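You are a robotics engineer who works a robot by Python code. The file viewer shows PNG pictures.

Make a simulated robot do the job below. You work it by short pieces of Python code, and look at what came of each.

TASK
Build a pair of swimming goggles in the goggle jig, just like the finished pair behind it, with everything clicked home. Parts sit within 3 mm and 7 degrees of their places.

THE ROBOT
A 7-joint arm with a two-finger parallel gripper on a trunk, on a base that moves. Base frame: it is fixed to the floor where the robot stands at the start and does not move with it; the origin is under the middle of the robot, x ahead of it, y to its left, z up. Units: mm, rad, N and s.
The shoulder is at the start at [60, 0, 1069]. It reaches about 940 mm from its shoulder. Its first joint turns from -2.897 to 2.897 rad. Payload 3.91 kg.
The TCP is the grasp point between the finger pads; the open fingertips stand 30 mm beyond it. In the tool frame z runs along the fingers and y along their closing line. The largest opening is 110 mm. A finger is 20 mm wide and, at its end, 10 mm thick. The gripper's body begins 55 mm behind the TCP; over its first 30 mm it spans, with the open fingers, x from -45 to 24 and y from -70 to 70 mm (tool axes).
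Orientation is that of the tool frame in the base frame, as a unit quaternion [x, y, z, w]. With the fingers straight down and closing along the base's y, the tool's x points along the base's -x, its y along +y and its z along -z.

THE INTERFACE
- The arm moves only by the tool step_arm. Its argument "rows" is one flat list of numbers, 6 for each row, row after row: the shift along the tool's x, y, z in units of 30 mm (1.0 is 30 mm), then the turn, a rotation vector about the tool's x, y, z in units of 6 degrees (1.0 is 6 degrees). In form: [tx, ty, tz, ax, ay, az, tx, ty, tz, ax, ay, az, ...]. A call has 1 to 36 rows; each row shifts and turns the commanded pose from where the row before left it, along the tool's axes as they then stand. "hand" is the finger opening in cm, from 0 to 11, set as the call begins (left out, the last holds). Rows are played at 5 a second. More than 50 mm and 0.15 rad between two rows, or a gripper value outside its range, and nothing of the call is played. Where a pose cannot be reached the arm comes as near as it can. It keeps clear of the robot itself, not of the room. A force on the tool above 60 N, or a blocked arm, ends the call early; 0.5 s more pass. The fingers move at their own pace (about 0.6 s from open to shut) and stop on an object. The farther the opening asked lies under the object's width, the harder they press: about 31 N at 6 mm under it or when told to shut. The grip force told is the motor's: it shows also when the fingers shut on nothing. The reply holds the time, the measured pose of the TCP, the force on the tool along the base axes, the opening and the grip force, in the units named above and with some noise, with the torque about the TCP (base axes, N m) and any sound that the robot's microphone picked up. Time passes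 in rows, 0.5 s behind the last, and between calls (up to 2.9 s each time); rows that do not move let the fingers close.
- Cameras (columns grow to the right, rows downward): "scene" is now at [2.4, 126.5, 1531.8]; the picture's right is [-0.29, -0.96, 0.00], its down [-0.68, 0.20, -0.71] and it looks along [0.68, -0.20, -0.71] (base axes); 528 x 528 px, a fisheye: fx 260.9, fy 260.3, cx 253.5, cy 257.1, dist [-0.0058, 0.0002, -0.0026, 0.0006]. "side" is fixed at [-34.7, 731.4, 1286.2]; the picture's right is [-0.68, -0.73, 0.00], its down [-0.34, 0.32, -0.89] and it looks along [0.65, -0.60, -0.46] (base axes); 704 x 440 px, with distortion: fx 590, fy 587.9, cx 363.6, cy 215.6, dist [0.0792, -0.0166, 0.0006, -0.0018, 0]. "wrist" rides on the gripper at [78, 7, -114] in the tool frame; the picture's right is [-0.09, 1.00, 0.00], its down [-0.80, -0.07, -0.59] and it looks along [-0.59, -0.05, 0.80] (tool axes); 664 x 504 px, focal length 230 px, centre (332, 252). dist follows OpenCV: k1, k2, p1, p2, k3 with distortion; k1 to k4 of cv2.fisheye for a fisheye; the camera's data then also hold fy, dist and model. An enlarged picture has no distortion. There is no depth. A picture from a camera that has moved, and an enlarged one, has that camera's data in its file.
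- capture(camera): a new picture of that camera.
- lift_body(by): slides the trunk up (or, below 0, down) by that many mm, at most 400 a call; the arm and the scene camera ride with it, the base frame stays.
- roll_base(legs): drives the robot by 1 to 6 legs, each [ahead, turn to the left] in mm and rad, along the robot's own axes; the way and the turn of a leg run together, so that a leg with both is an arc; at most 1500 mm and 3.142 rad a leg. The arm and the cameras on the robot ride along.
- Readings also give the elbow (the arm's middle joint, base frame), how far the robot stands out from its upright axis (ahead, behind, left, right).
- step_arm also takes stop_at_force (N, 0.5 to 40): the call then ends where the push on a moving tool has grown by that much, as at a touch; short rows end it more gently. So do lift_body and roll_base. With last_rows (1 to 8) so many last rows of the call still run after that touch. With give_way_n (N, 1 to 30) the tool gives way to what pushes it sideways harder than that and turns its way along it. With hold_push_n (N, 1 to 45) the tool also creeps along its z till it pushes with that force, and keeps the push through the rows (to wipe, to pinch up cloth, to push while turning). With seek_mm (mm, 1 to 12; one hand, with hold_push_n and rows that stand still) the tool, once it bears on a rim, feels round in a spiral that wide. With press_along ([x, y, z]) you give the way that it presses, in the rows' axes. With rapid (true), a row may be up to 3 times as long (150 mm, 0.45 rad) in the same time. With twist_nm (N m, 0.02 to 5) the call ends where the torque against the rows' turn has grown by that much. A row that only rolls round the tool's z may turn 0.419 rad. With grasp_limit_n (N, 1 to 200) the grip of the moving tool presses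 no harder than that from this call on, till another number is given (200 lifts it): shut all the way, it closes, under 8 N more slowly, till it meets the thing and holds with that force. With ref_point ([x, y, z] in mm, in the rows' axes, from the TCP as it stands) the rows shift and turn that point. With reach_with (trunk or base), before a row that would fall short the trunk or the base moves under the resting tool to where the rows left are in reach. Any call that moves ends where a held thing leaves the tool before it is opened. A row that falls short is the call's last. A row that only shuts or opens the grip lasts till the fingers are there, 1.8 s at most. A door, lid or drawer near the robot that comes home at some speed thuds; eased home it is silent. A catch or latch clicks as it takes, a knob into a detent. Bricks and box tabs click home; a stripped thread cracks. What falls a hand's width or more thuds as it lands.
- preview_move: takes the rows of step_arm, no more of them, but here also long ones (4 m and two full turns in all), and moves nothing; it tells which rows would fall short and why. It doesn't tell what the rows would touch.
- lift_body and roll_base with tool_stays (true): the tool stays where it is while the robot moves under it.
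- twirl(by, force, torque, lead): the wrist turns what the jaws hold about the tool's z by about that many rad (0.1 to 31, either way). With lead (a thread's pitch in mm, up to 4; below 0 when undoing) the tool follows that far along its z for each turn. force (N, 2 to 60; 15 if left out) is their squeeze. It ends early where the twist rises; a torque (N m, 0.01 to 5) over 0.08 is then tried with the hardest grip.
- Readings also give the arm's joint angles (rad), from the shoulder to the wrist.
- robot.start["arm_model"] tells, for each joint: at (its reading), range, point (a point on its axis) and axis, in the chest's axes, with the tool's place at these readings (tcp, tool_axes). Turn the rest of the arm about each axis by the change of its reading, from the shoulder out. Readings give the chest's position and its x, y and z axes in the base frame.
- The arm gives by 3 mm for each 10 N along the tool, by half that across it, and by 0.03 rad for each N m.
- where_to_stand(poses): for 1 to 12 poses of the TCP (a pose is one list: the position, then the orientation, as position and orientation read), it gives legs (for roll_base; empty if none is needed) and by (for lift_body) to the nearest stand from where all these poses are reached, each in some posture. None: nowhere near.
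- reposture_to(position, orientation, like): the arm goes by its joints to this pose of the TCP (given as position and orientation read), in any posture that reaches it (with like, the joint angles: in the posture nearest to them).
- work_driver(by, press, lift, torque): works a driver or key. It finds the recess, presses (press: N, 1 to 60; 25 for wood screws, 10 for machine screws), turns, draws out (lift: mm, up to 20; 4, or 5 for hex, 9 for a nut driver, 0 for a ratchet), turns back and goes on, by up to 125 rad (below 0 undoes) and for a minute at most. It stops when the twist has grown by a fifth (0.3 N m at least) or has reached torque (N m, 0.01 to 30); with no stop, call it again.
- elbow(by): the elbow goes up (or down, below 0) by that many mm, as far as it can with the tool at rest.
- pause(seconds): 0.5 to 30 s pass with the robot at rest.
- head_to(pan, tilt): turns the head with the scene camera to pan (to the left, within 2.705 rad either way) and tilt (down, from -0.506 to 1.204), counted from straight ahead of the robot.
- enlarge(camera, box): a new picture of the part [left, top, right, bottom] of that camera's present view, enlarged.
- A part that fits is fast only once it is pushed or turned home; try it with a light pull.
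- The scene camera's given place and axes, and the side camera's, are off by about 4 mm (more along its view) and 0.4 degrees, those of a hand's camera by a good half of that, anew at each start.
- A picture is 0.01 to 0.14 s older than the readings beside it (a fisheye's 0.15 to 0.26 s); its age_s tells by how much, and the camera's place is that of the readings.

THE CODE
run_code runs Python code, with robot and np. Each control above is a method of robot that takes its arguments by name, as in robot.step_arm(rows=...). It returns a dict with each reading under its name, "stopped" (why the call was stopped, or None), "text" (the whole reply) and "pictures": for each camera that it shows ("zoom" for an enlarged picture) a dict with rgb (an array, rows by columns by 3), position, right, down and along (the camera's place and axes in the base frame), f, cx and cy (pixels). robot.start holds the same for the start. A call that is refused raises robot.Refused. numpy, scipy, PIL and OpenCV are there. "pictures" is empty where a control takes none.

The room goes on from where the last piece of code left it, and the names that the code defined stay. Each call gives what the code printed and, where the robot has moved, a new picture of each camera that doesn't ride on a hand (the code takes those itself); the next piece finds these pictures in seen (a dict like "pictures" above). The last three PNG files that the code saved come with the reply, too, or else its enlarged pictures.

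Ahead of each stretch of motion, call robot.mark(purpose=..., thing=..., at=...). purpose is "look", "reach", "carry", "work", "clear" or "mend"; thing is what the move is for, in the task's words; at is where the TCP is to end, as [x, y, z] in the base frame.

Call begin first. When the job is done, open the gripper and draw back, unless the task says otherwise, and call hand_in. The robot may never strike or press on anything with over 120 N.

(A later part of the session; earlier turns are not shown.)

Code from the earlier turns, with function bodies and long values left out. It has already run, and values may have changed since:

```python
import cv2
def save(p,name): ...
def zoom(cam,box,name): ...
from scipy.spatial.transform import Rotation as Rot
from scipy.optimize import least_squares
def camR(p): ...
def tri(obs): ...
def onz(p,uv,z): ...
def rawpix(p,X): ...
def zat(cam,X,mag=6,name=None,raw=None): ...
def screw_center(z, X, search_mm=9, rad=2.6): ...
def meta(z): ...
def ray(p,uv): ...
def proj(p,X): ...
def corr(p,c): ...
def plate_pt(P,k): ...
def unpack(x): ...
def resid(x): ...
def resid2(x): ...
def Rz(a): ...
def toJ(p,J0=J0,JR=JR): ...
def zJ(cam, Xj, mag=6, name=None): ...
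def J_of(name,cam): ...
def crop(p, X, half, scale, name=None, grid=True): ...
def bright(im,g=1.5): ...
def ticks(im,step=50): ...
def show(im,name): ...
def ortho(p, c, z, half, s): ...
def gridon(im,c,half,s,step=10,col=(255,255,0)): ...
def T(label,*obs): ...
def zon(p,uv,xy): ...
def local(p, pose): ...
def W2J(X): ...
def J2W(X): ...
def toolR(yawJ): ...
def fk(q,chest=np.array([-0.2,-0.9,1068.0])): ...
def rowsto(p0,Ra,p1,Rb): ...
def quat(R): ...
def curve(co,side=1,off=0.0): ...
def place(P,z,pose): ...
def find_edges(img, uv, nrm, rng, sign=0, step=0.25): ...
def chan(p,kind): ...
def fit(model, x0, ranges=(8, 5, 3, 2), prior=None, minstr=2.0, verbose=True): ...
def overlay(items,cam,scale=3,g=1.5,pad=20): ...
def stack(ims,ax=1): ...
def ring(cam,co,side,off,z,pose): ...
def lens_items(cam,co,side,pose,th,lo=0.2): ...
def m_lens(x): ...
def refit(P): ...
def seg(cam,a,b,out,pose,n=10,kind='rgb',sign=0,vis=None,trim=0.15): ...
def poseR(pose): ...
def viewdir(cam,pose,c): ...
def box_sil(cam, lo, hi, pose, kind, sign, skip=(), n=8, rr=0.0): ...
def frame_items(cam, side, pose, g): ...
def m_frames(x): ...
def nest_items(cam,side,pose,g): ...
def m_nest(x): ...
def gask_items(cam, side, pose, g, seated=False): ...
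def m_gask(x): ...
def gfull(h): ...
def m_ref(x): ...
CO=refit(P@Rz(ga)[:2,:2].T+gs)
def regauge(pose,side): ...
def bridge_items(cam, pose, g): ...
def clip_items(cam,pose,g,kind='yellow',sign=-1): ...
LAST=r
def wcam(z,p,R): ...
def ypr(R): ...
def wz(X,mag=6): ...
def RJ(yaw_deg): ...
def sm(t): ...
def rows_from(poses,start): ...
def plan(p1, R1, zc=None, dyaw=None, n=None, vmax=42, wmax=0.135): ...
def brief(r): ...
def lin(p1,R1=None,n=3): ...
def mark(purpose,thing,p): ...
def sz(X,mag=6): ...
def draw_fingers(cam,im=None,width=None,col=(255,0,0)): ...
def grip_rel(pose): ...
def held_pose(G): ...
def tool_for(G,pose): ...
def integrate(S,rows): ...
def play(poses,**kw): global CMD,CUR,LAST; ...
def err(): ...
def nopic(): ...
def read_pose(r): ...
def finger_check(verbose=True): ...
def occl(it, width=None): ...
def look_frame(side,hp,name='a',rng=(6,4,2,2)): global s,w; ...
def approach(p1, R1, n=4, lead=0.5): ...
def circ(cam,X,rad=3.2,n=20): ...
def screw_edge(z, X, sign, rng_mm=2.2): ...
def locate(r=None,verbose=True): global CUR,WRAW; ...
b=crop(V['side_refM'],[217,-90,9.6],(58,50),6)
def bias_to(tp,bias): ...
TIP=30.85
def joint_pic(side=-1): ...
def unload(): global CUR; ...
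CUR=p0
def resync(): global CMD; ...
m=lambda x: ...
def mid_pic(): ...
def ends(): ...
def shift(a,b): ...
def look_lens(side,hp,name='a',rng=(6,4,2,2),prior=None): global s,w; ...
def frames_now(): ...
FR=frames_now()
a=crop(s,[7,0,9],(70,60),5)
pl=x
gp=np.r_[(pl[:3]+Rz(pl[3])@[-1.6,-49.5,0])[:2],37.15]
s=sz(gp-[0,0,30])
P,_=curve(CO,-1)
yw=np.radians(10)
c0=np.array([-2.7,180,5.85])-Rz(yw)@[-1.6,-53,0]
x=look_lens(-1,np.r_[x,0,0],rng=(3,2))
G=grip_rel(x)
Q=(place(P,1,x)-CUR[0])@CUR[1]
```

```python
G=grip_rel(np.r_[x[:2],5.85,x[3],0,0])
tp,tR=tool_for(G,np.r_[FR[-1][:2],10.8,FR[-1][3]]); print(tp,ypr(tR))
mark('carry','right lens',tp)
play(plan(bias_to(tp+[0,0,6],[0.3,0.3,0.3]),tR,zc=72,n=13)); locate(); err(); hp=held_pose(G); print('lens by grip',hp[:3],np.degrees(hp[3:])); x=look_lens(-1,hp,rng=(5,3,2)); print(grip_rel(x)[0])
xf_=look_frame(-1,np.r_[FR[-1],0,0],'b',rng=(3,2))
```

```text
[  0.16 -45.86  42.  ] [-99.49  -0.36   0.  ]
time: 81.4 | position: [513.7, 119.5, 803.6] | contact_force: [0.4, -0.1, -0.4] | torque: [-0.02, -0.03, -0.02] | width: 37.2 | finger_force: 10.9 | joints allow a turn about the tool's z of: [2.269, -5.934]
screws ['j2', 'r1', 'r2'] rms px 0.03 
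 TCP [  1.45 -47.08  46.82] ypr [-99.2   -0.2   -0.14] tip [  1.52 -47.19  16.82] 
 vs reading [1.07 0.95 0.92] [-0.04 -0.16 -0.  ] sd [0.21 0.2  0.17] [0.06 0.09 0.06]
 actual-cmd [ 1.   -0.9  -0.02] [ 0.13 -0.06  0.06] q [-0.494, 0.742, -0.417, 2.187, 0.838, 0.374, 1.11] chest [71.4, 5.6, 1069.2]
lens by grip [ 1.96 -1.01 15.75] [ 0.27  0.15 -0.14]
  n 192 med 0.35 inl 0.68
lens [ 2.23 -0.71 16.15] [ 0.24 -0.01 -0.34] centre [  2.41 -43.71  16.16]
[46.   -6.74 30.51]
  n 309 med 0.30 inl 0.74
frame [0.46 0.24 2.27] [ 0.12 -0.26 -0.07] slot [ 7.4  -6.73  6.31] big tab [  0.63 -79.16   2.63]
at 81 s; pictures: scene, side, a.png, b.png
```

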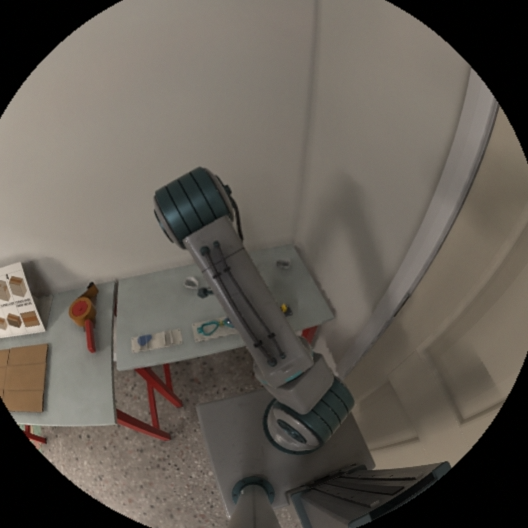

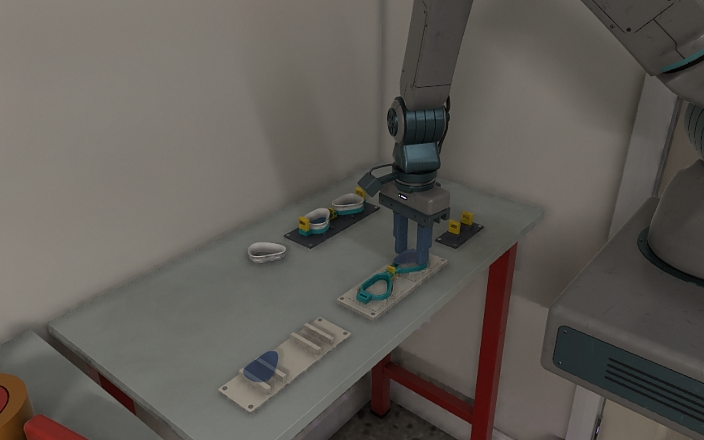

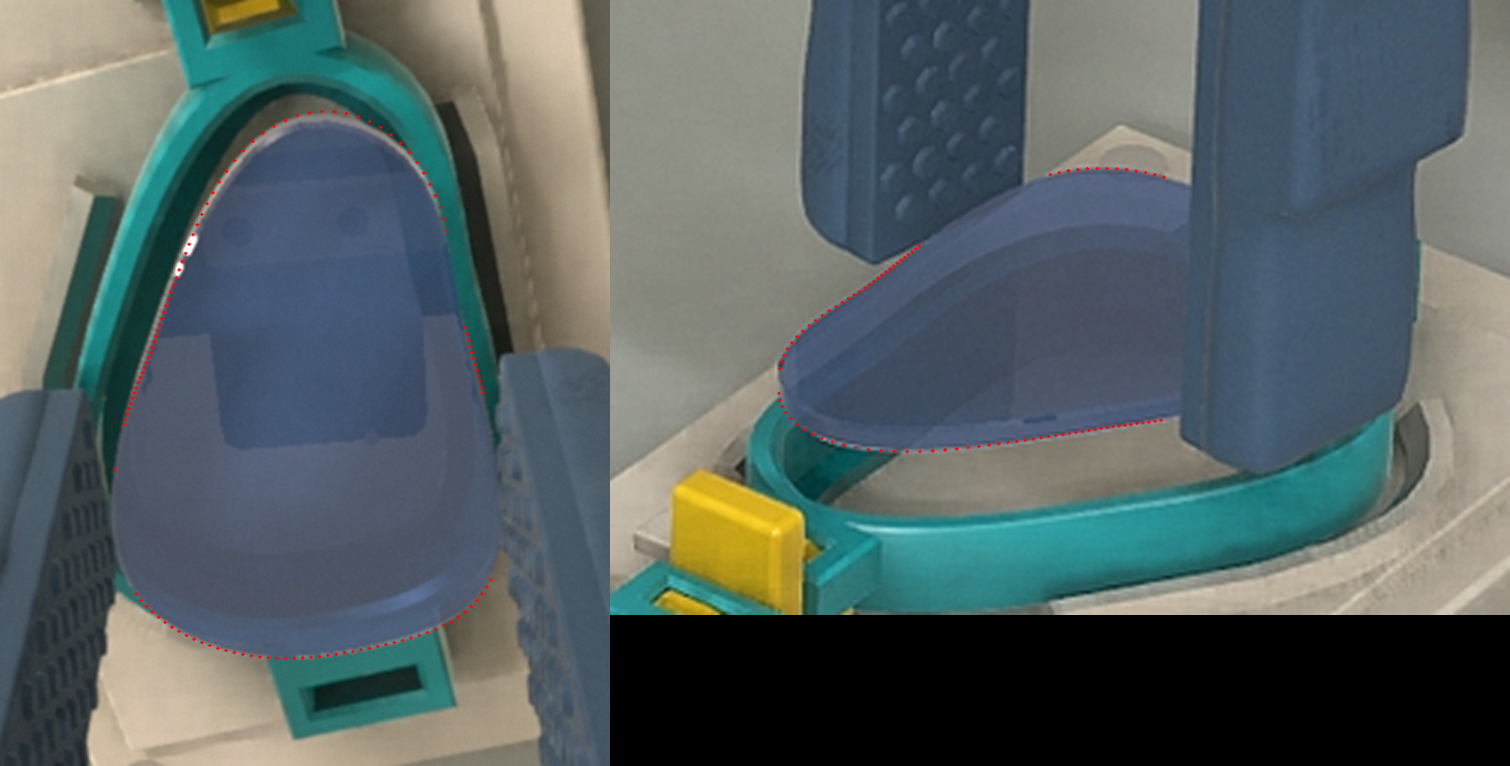

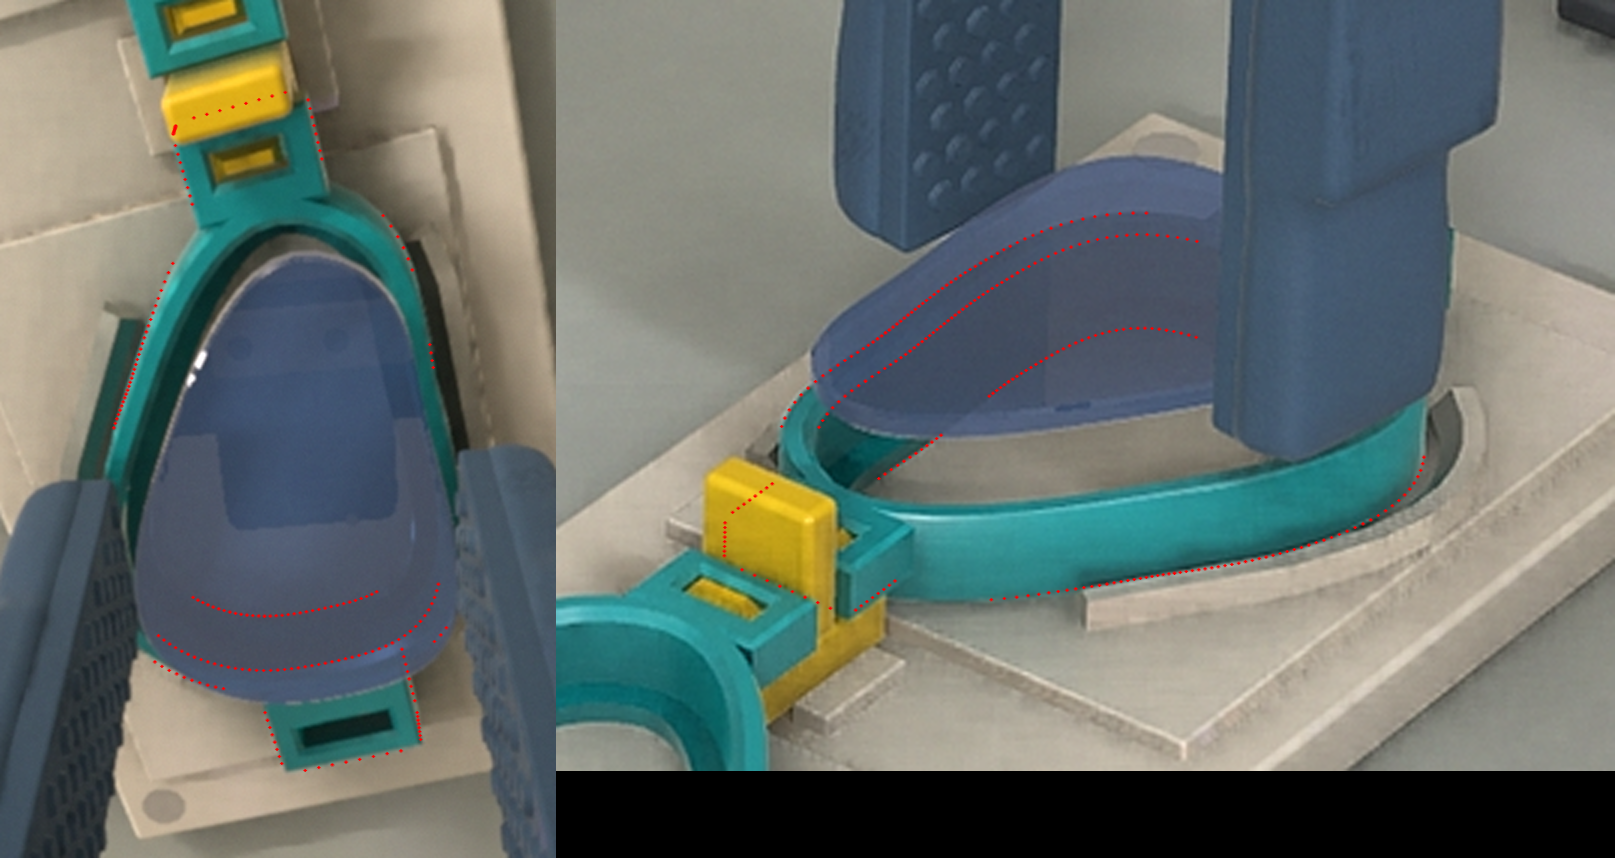

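```python
G=grip_rel(np.r_[(x[:4]+hp[:4])/2,hp[4:]])
mark('carry','right lens',CUR[0]+[-1.65,1.05,-4.5])
play(approach(CUR[0]+[-1.8,0.9,-4.5],Rz(np.radians(-0.2))@CUR[1],3,0.6)); locate(); err(); hp=held_pose(G); print('lens by grip',hp[:3],np.degrees(hp[3:]),place(np.array([[0,-43]]),0,hp)); x=look_lens(-1,hp,rng=(3,2))
show(stack([bright(wz([0,-42,10],3.6)['rgb']),bright(crop(s,[0,-42,10],(110,84),3)['rgb'])]),'b')
```

```text
time: 82.4 | position: [512.2, 120.7, 799.3] | contact_force: [-1.3, -1.0, -0.5] | torque: [0.01, -0.01, 0.02] | width: 37.2 | finger_force: 10.9 | joints allow a turn about the tool's z of: [2.269, -5.934]
screws ['j2', 'r1', 'r2'] rms px 0.12 
 TCP [ -1.74 -46.5   42.71] ypr [-99.74  -0.27  -0.04] tip [ -1.71 -46.64  12.71] 
 vs reading [-0.8   0.14  1.11] [-0.02  0.    0.1 ] sd [0.18 0.18 0.15] [0.05 0.08 0.05]
 actual-cmd [-0.4  -1.22  0.37] [-0.21 -0.13  0.15] q [-0.485, 0.747, -0.403, 2.196, 0.852, 0.356, 1.105] chest [71.3, 5.5, 1069.2]
lens by grip [-0.71 -0.32 11.78] [-0.29  0.09 -0.05] [[ -0.92 -43.32  11.71]]
  n 163 med 0.32 inl 0.72
lens [-0.38 -0.28 10.96] [-0.86 -1.16 -0.07] centre [ -1.03 -43.26  11.84]
at 82 s; pictures: scene, side, a.png, b.png
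```

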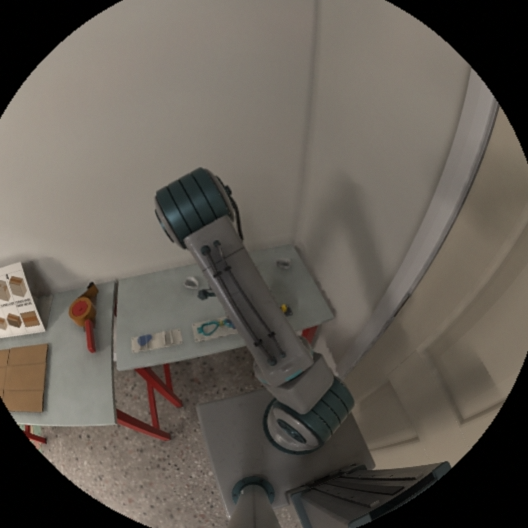

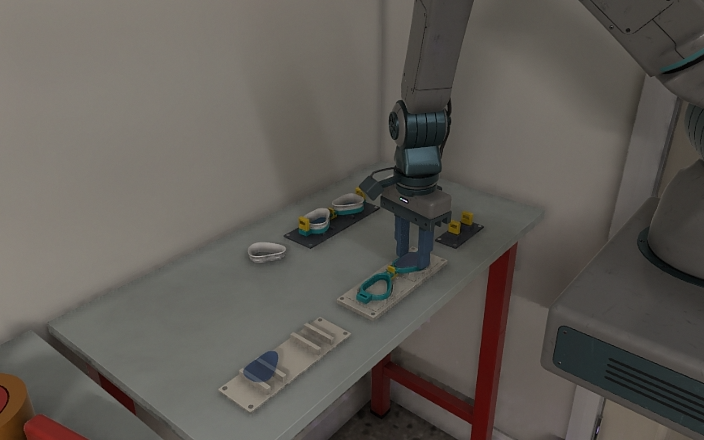

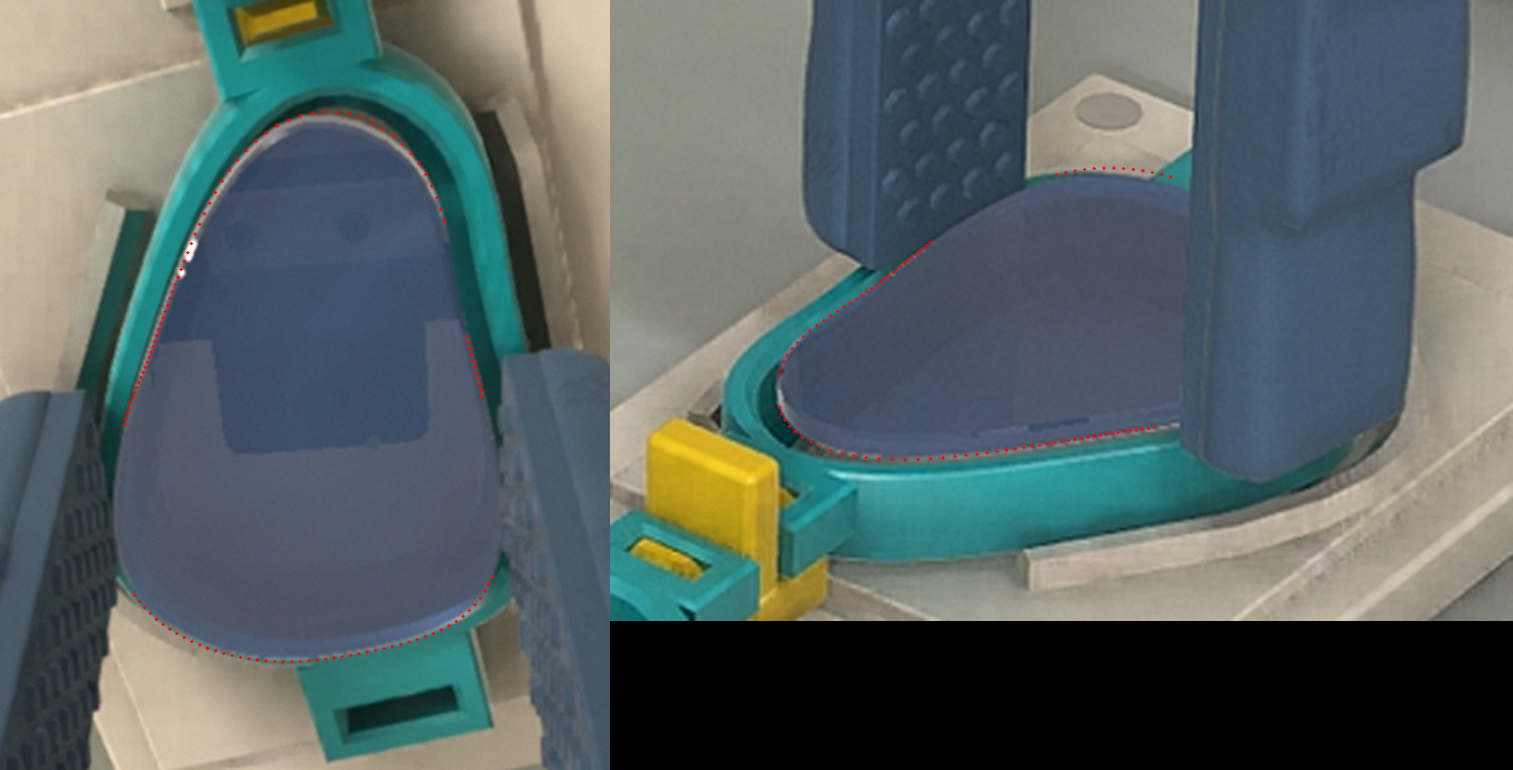

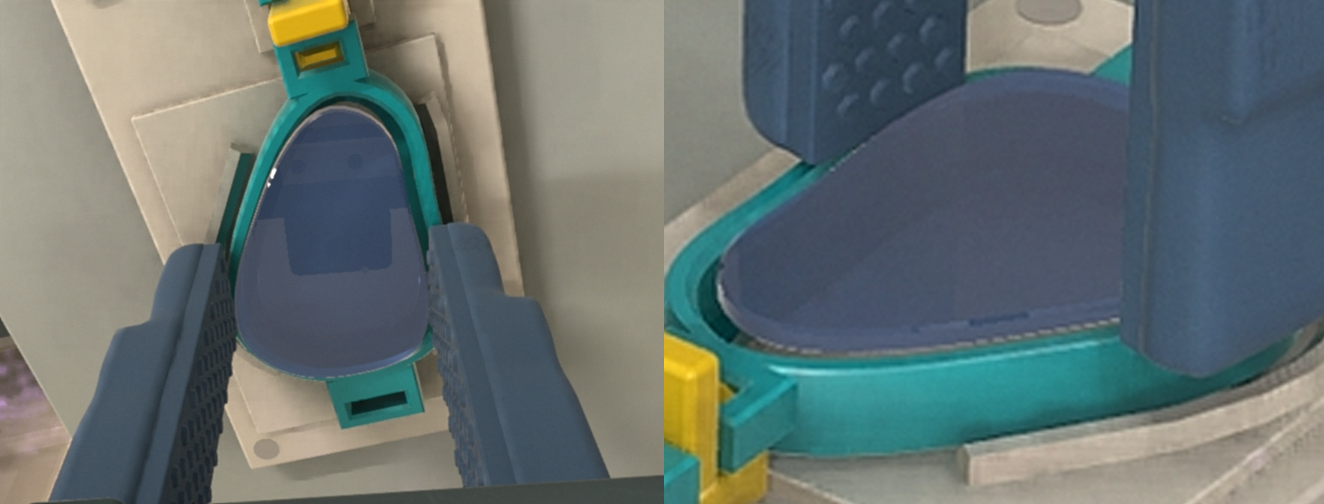

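```python
def slow(d,n=4,R=None):
    p0,Ra=CUR; rv=Rot.from_matrix((Ra if R is None else R)@Ra.T).as_rotvec()
    return [(p0+np.array(d)*f,Rot.from_rotvec(rv*f).as_matrix()@Ra) for f in 1-(1-np.arange(1,n+1)/n)**1.6]
play(slow([1.4,0.4,-0.3],5,Rz(np.radians(0.4))@CUR[1])); locate(); err(); hp=held_pose(G); print('lens by grip',hp[:3],np.degrees(hp[3:]),place(np.array([[0,-43]]),0,hp)); x=look_lens(-1,hp,rng=(3,2))
show(stack([bright(wz([0,-42,10],3.6)['rgb']),bright(crop(s,[0,-42,10],(110,84),3)['rgb'])]),'a')
```

```text
time: 83.8 | position: [512.9, 122.0, 800.6] | contact_force: [-0.3, -0.8, -0.3] | torque: [-0.02, -0.02, 0.01] | width: 37.2 | finger_force: 11.2 | joints allow a turn about the tool's z of: [2.269, -5.934]
screws ['j2', 'r1', 'r2'] rms px 0.05 
 TCP [  0.57 -45.62  43.16] ypr [-99.2   -0.2   -0.15] tip [  0.65 -45.72  13.17] 
 vs reading [ 0.63 -0.17  0.26] [-0.11 -0.08 -0.  ] sd [0.19 0.19 0.15] [0.05 0.08 0.05]
 actual-cmd [ 0.51 -0.75  1.12] [-0.07 -0.06  0.05] q [-0.489, 0.749, -0.407, 2.189, 0.846, 0.363, 1.107] chest [71.3, 5.6, 1069.2]
lens by grip [ 1.22  0.61 12.29] [ 0.25  0.15 -0.15] [[  1.41 -42.39  12.18]]
  n 188 med 0.24 inl 0.74
lens [ 1.26  0.49 11.25] [ 0.03 -1.06 -0.56] centre [  1.28 -42.5   12.04]
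at 84 s; pictures: scene, side, a.png
```

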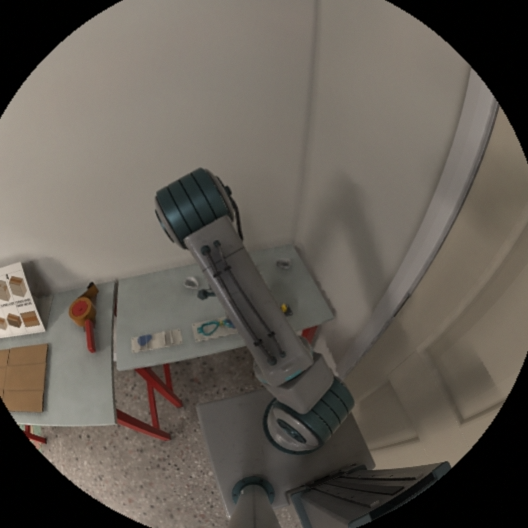

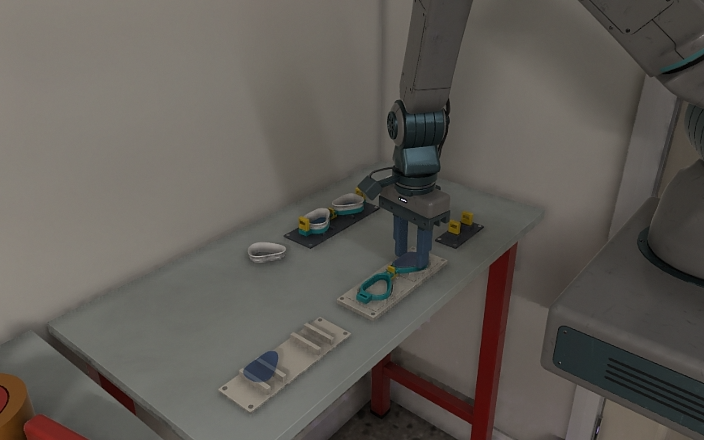

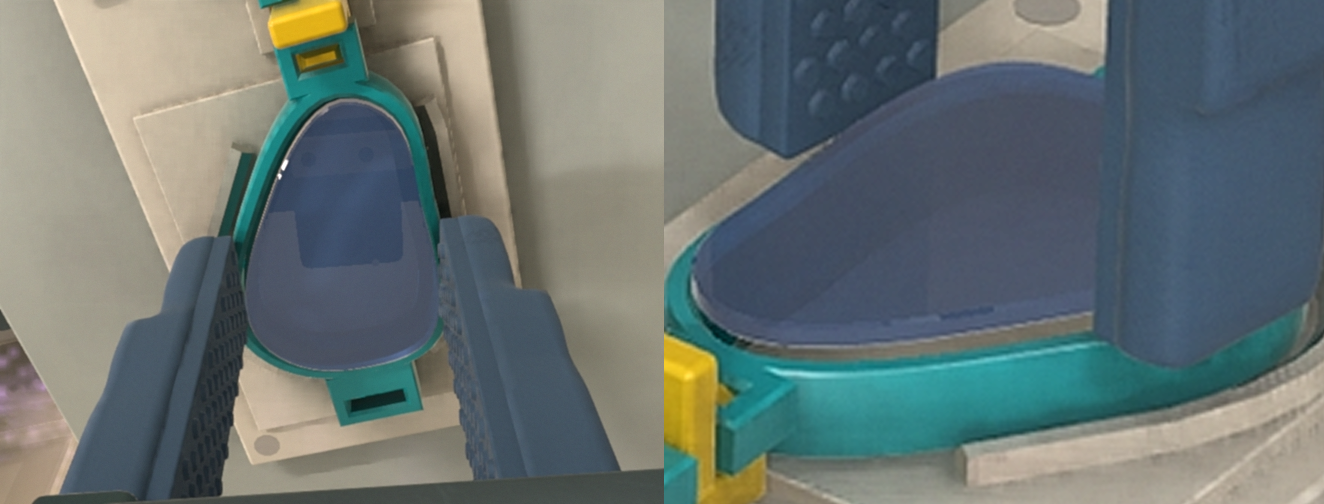

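```python
play(slow([-0.25,-0.1,-1.0],2)); locate(); err(); hp=held_pose(G); c=place(np.array([[0,-43]]),0,hp)[0]; print('lens by grip',hp[:3],np.degrees(hp[3:]),c)
if np.hypot(c[0]-0.7,c[1]+42.75)<0.85:
    mark('clear','right lens',CUR[0]); play([CUR,CUR],hand=4.6); locate(verbose=False)
    x=look_lens(-1,np.r_[0.6,0.2,4.2,0,0,0],rng=(3,2))
s=sz([0,-42,10]); show(stack([bright(wz([0,-42,10],3.6)['rgb']),bright(crop(s,[0,-42,10],(110,84),3)['rgb'])]),'a')
```

```text
time: 84.3 | position: [513.7, 120.8, 799.6] | contact_force: [0.2, 0.1, 0.1] | torque: [0.03, -0.01, 0.03] | width: 37.2 | finger_force: 10.8 | joints allow a turn about the tool's z of: [2.269, -5.934]
screws ['j2', 'r1', 'r2'] rms px 0.05 
 TCP [  0.37 -45.63  42.02] ypr [-99.17  -0.2   -0.14] tip [  0.44 -45.74  12.02] 
 vs reading [-0.2   1.11  0.11] [-0.1  -0.07  0.03] sd [0.19 0.19 0.15] [0.05 0.08 0.05]
 actual-cmd [ 0.55 -0.67  0.97] [-0.03 -0.06  0.06] q [-0.489, 0.752, -0.403, 2.187, 0.846, 0.361, 1.105] chest [71.4, 5.6, 1069.2]
lens by grip [ 0.99  0.59 11.15] [ 0.29  0.16 -0.14] [  1.2  -42.41  11.03]
time: 85.1 | position: [513.2, 120.6, 799.5] | contact_force: [-0.1, 0.1, -0.3] | mean force: [-0.09, 0.05, -0.18] | torque: [-0.01, 0.02, 0.01] | width: 46.7 | finger_force: 0.1 | joints allow a turn about the tool's z of: [2.269, -5.934]
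  n 217 med 0.31 inl 0.82
lens [ 0.   -0.04  4.98] [0.52 0.75 0.92] centre [  0.39 -43.04   4.41]
at 85 s; pictures: scene, side, a.png
```

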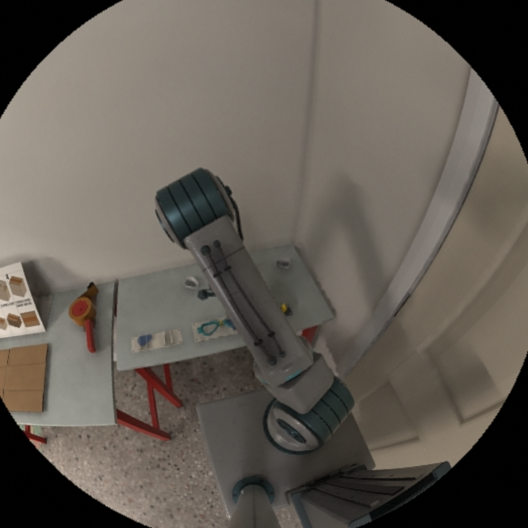

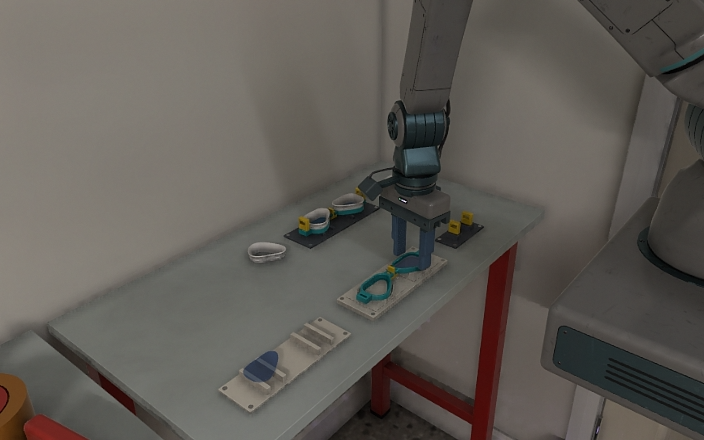

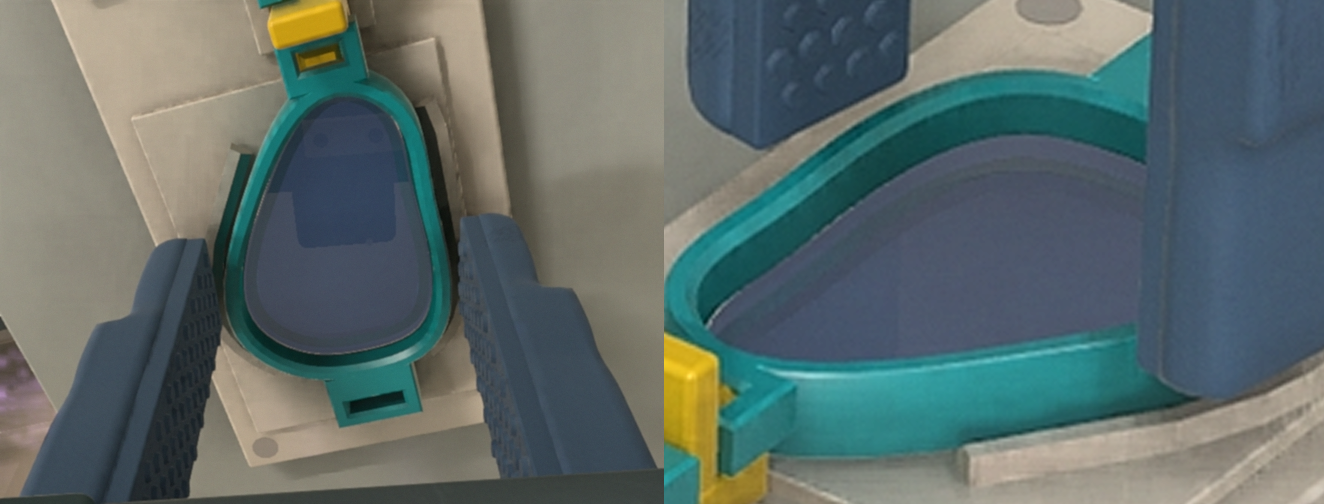

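```python
pp=np.array([1.6,-47,6.4+TIP]); mark('work','right lens',pp)
def lens_pic(side): return bright(crop(sz([0,42*side,8]),[0,42*side,8],(110,70),3)['rgb'])
i0=lens_pic(-1)
play(lin(pp+[0,0,6],CUR[1],3),hand=0,grasp_limit_n=200)
play(lin(pp+[0,0,-1.2],CUR[1],3)); locate(); err(); i1=lens_pic(-1)
play(lin(CUR[0]+[0,0,-10],CUR[1],5)); locate(); err(); i2=lens_pic(-1)
show(stack([i0,i1,i2],0),'a')
```

```text
time: 90.7 | position: [525.8, 120.9, 805.9] | contact_force: [22.9, -0.6, 9.0] | torque: [-0.02, -0.69, 0.08] | width: 9.3 | finger_force: 31.1 | joints allow a turn about the tool's z of: [2.269, -5.934]
time: 91.7 | position: [526.2, 119.7, 801.6] | contact_force: [22.8, -1.7, 20.8] | torque: [-0.13, -0.61, 0.1] | width: 9.4 | finger_force: 30.9 | joints allow a turn about the tool's z of: [2.269, -5.934]
screws ['r1', 'r2'] rms px 0.04 
 TCP [ 13.31 -49.47  43.94] ypr [-99.22  -0.49  -2.16] tip [ 14.44 -49.73  13.96] 
 vs reading [0.51 0.08 0.03] [-0.09 -0.01  0.14] sd [0.26 0.27 0.38] [0.09 0.11 0.08]
 actual-cmd [11.79 -3.27  8.78] [-0.08 -0.35 -1.97] q [-0.473, 0.749, -0.396, 2.173, 0.857, 0.335, 1.091] chest [72.2, 5.2, 1068.5]
time: 95.3 | position: [527.0, 120.0, 794.9] | contact_force: [23.3, 2.9, 27.7] | torque: [-0.14, -0.49, 0.08] | width: 8.8 | finger_force: 30.8 | joints allow a turn about the tool's z of: [2.269, -5.934]
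screws ['r1', 'r2'] rms px 0.05 
 TCP [ 13.18 -48.05  38.5 ] ypr [-99.26  -0.4   -1.95] tip [ 14.21 -48.26   8.51] 
 vs reading [-0.44  1.32  1.29] [ 0.05 -0.06 -0.06] sd [0.25 0.25 0.4 ] [0.08 0.11 0.08]
 actual-cmd [12.01 -1.91 13.33] [-0.13 -0.26 -1.76] q [-0.461, 0.763, -0.38, 2.168, 0.867, 0.325, 1.082] chest [71.9, 5.4, 1068.4]
at 95 s; pictures: scene, side, a.png
```

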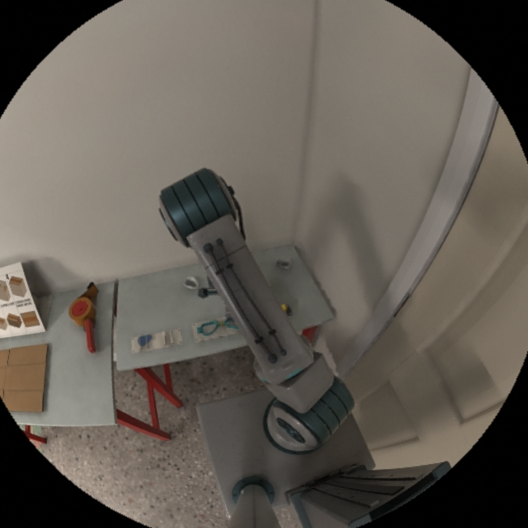

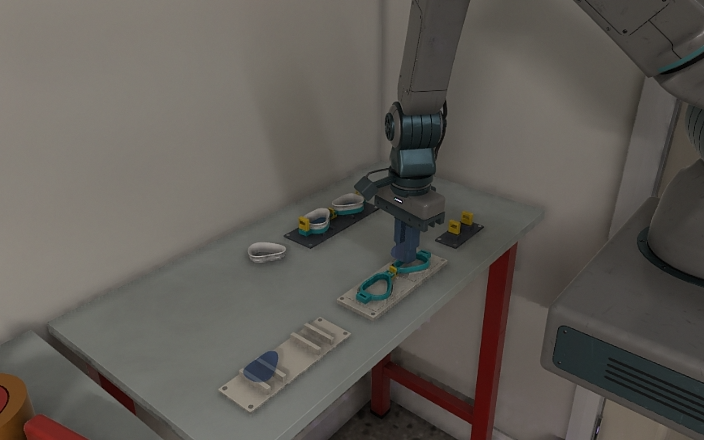

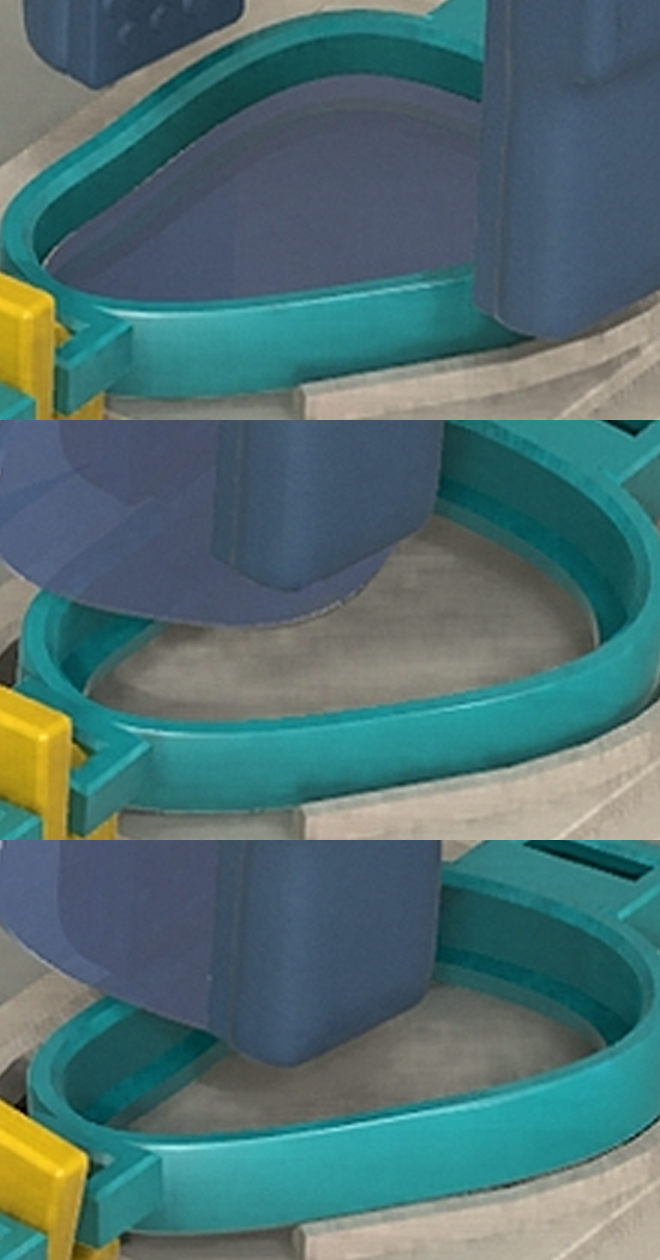

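```python
s=sz([5,-40,15]); w=wz([8,-42,15],2.6)
show(stack([bright(w['rgb'],1.5),bright(s['rgb'],1.6)]),'a')
show(ticks(bright(crop(s,[5,-40,20],(160,130),4)['rgb'],1.8)),'b')
w2=wz([12,-42,20],3.5); show(ticks(bright(cv2.resize(w2['rgb'],None,fx=2,fy=2,interpolation=cv2.INTER_CUBIC),1.7)),'c')
print(LAST['text'])
```

```text
time: 95.3
position: [527.0, 120.0, 794.9]
orientation: [0.716, 0.698, 0.011, 0.013]
contact_force: [23.3, 2.9, 27.7]
torque: [-0.14, -0.49, 0.08]
width: 8.8
finger_force: 30.8
joint angles: [-0.461, 0.763, -0.38, 2.168, 0.867, 0.325, 1.082]
elbow: [374.5, 163.6, 1321.7]
joints allow a turn about the tool's z of: [2.269, -5.934]
trunk travel left (down, up): [-514.0, 96.0]
robot x, y, heading: [68.9, 5.0, 0.137]
stands out: [524.0, 259.0, 258.0, 258.0]
chest position: [71.9, 5.4, 1068.4]
chest axes: [[0.9905, 0.1373, -0.0004], [-0.1373, 0.9905, 0.0], [0.0004, 0.0001, 1.0]]
head pan, tilt: [-0.29, 0.782]
at 95 s; pictures: a.png, b.png, c.png
```

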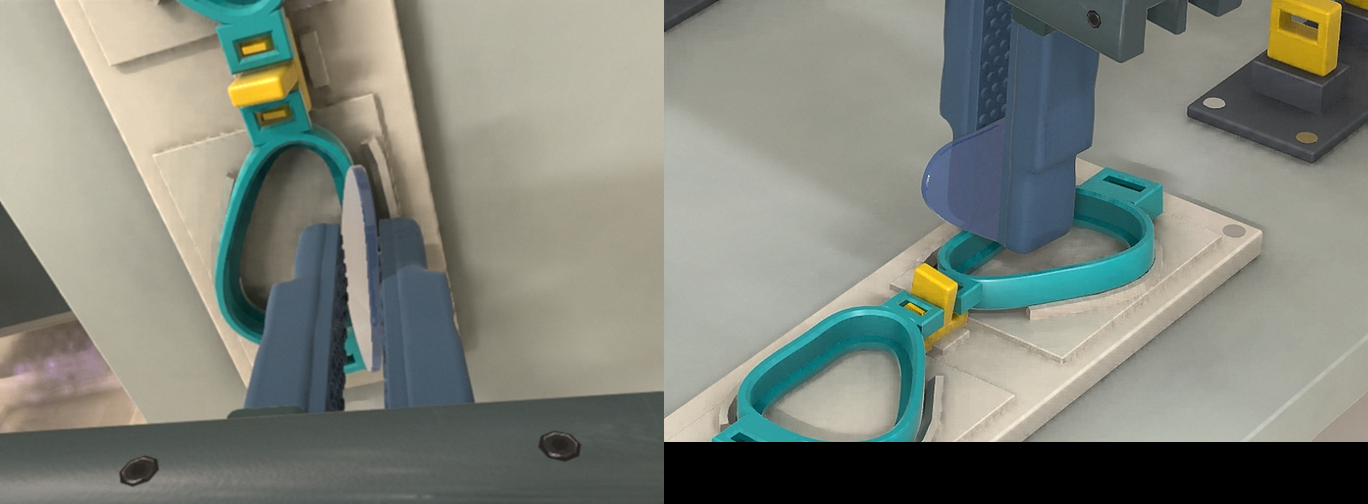

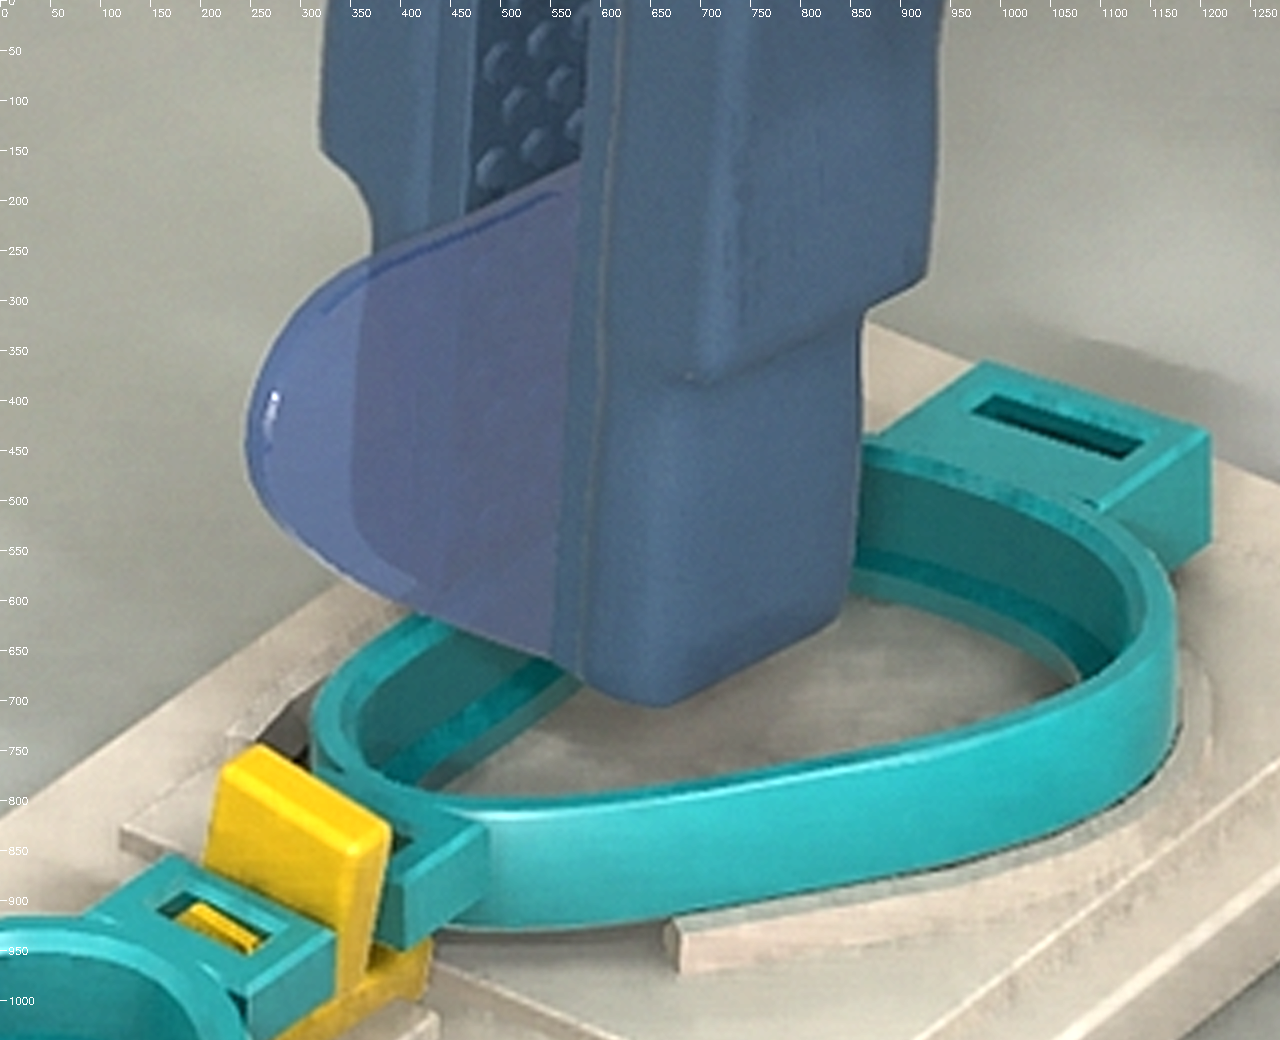

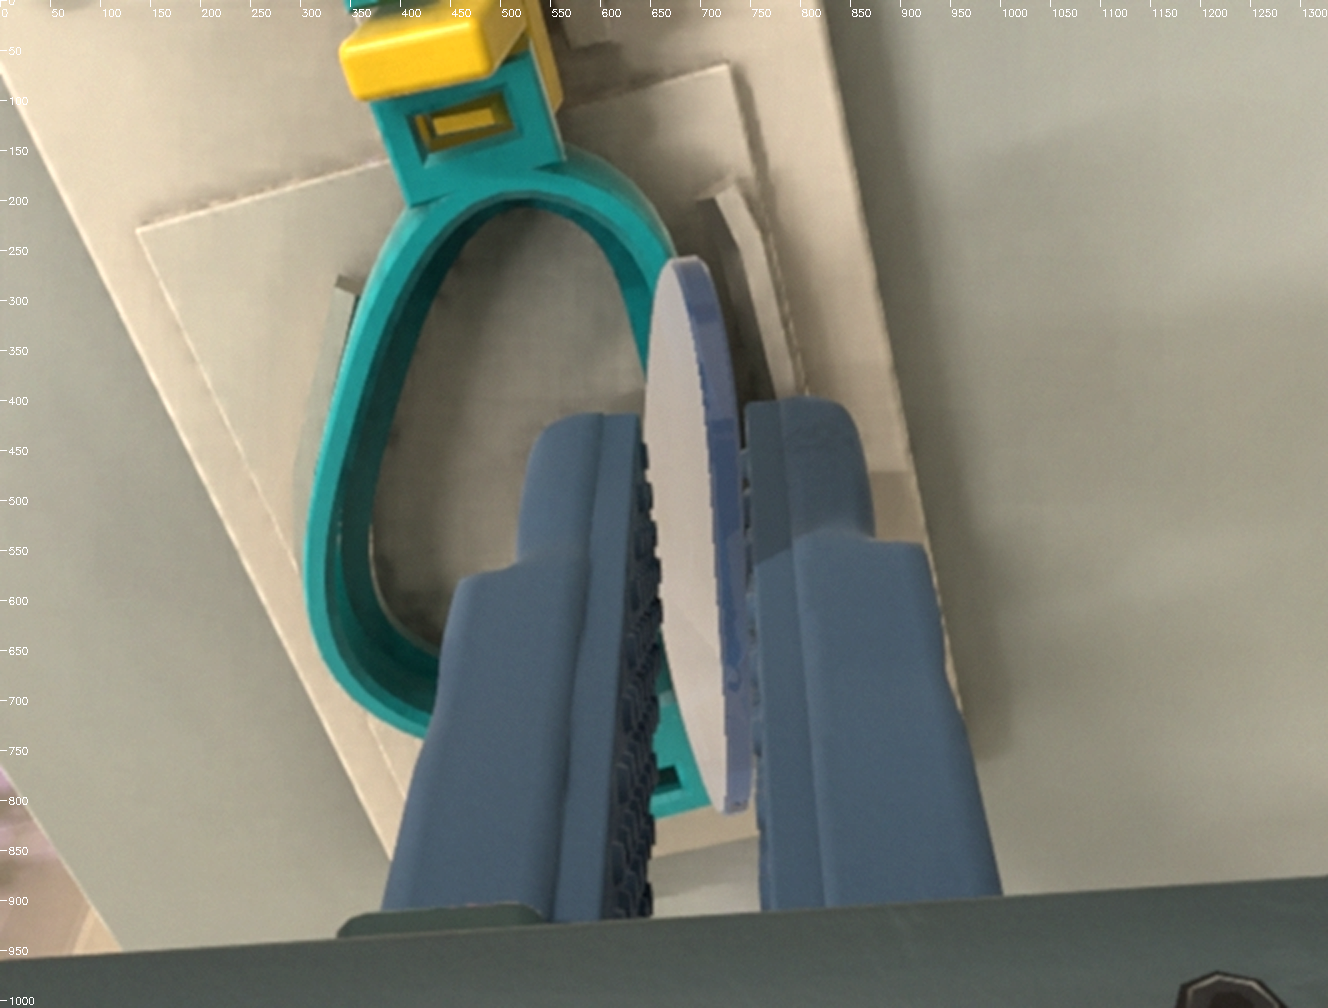

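```python
def pose_from(p,R):
    # general pose in my (x,y,z,yaw,rx,ry) form
    f=lambda v:Rot.from_matrix((Rz(v[0])@Rot.from_rotvec([v[1],v[2],0]).as_matrix()).T@R).as_rotvec()
    z=R[:,2]; ax=np.cross([0,0,1],z); an=np.arctan2(np.linalg.norm(ax),z[2]); ax=ax/(np.linalg.norm(ax)+1e-12)*an
    M=Rot.from_rotvec(-ax).as_matrix()@R; yaw=np.arctan2(M[1,0],M[0,0]); t=Rz(-yaw)@ax
    return np.r_[p,yaw,t[:2]]
sc=crop(s,[5,-40,20],(160,130),4)
wc2=dict(w2); wc2.update(f=w2['f']*2,cx=w2['cx']*2,cy=w2['cy']*2,rgb=cv2.resize(w2['rgb'],None,fx=2,fy=2,interpolation=cv2.INTER_CUBIC))
ps=np.array([(575,163),(470,212),(370,255),(310,297),(262,365),(245,440),(262,505),(310,555),(400,608),(480,637),(545,656)],float)
pw=np.array([(685,256),(660,270),(648,340),(645,420),(672,720),(700,785),(735,812),(750,750),(746,600),(741,470),(728,340),(708,268)],float)
from scipy.spatial import ConvexHull
def sil_dist(cam,x,pts):
    P,_=curve(CO,-1); uv=proj(cam,np.vstack([place(P,0.1,x),place(P,2.3,x)])); h=ConvexHull(uv); return (pts@h.equations[:,:2].T+h.equations[:,2]).max(1)
res=[]
for nm,R_ in [('straight side up',Rz(-0.16)@Rot.from_euler('y',-80,degrees=True).as_matrix()),('bulge up',Rz(-0.16)@Rot.from_euler('y',100,degrees=True).as_matrix()@Rz(np.radians(35)))]:
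    x0=pose_from(np.array([13,-40,22])-R_@[0,-43,1],R_)
    so=least_squares(lambda x:np.r_[sil_dist(sc,x,ps)/15,sil_dist(wc2,x,pw)/11],x0,x_scale=[1,1,1,.02,.02,.02]); P,_=curve(CO,-1); Q=place(P,1.2,so.x)
    print(nm,'rms mm %.2f'%np.sqrt(np.mean(so.fun**2)),'normal',poseR(so.x)[:,2],'yaxis',poseR(so.x)[:,1],'low',Q[Q[:,2].argmin()],'high',Q[Q[:,2].argmax()],'nose',Q[Q[:,1].argmax()],'tail',Q[Q[:,1].argmin()]); res.append(so.x)
ims=[]
for x in res:
    row=[]
    for cam in (sc,wc2):
        im=bright(cam['rgb'],1.7)
        for z in (0.1,2.3): cv2.polylines(im,[np.round(proj(cam,place(P,z,x))).astype(np.int32)],True,(255,0,0),2,cv2.LINE_AA)
        row.append(cv2.resize(im,None,fx=0.55,fy=0.55,interpolation=cv2.INTER_AREA))
    ims.append(stack(row))
show(stack(ims,0),'b')
xf_=look_frame(-1,np.r_[-1,0,3.5,np.radians(-2),0,0.05],'a',rng=(12,8,5,3,2))
```

```text
straight side up rms mm 0.21 normal [-0.96  0.2   0.19] yaxis [0.21 0.98 0.  ] low [  7.87 -53.05   2.02] high [ 15.97 -49.19  39.9 ] nose [ 20.74 -17.07  29.65] tail [  9.03 -69.45  25.95]
bulge up rms mm 0.28 normal [ 0.96 -0.2  -0.19] yaxis [0.27 0.77 0.57] low [  7.89 -52.3    1.18] high [ 16.15 -48.82  39.92] nose [ 20.64 -17.14  29.09] tail [  8.59 -70.6   24.4 ]
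  n 317 med 0.35 inl 0.78
frame [-3.09  0.06  3.94] [0.03 0.45 3.27] slot [ 4.06 -6.97  7.49] big tab [ -3.06 -79.34   3.32]
at 95 s; pictures: b.png, a.png
```

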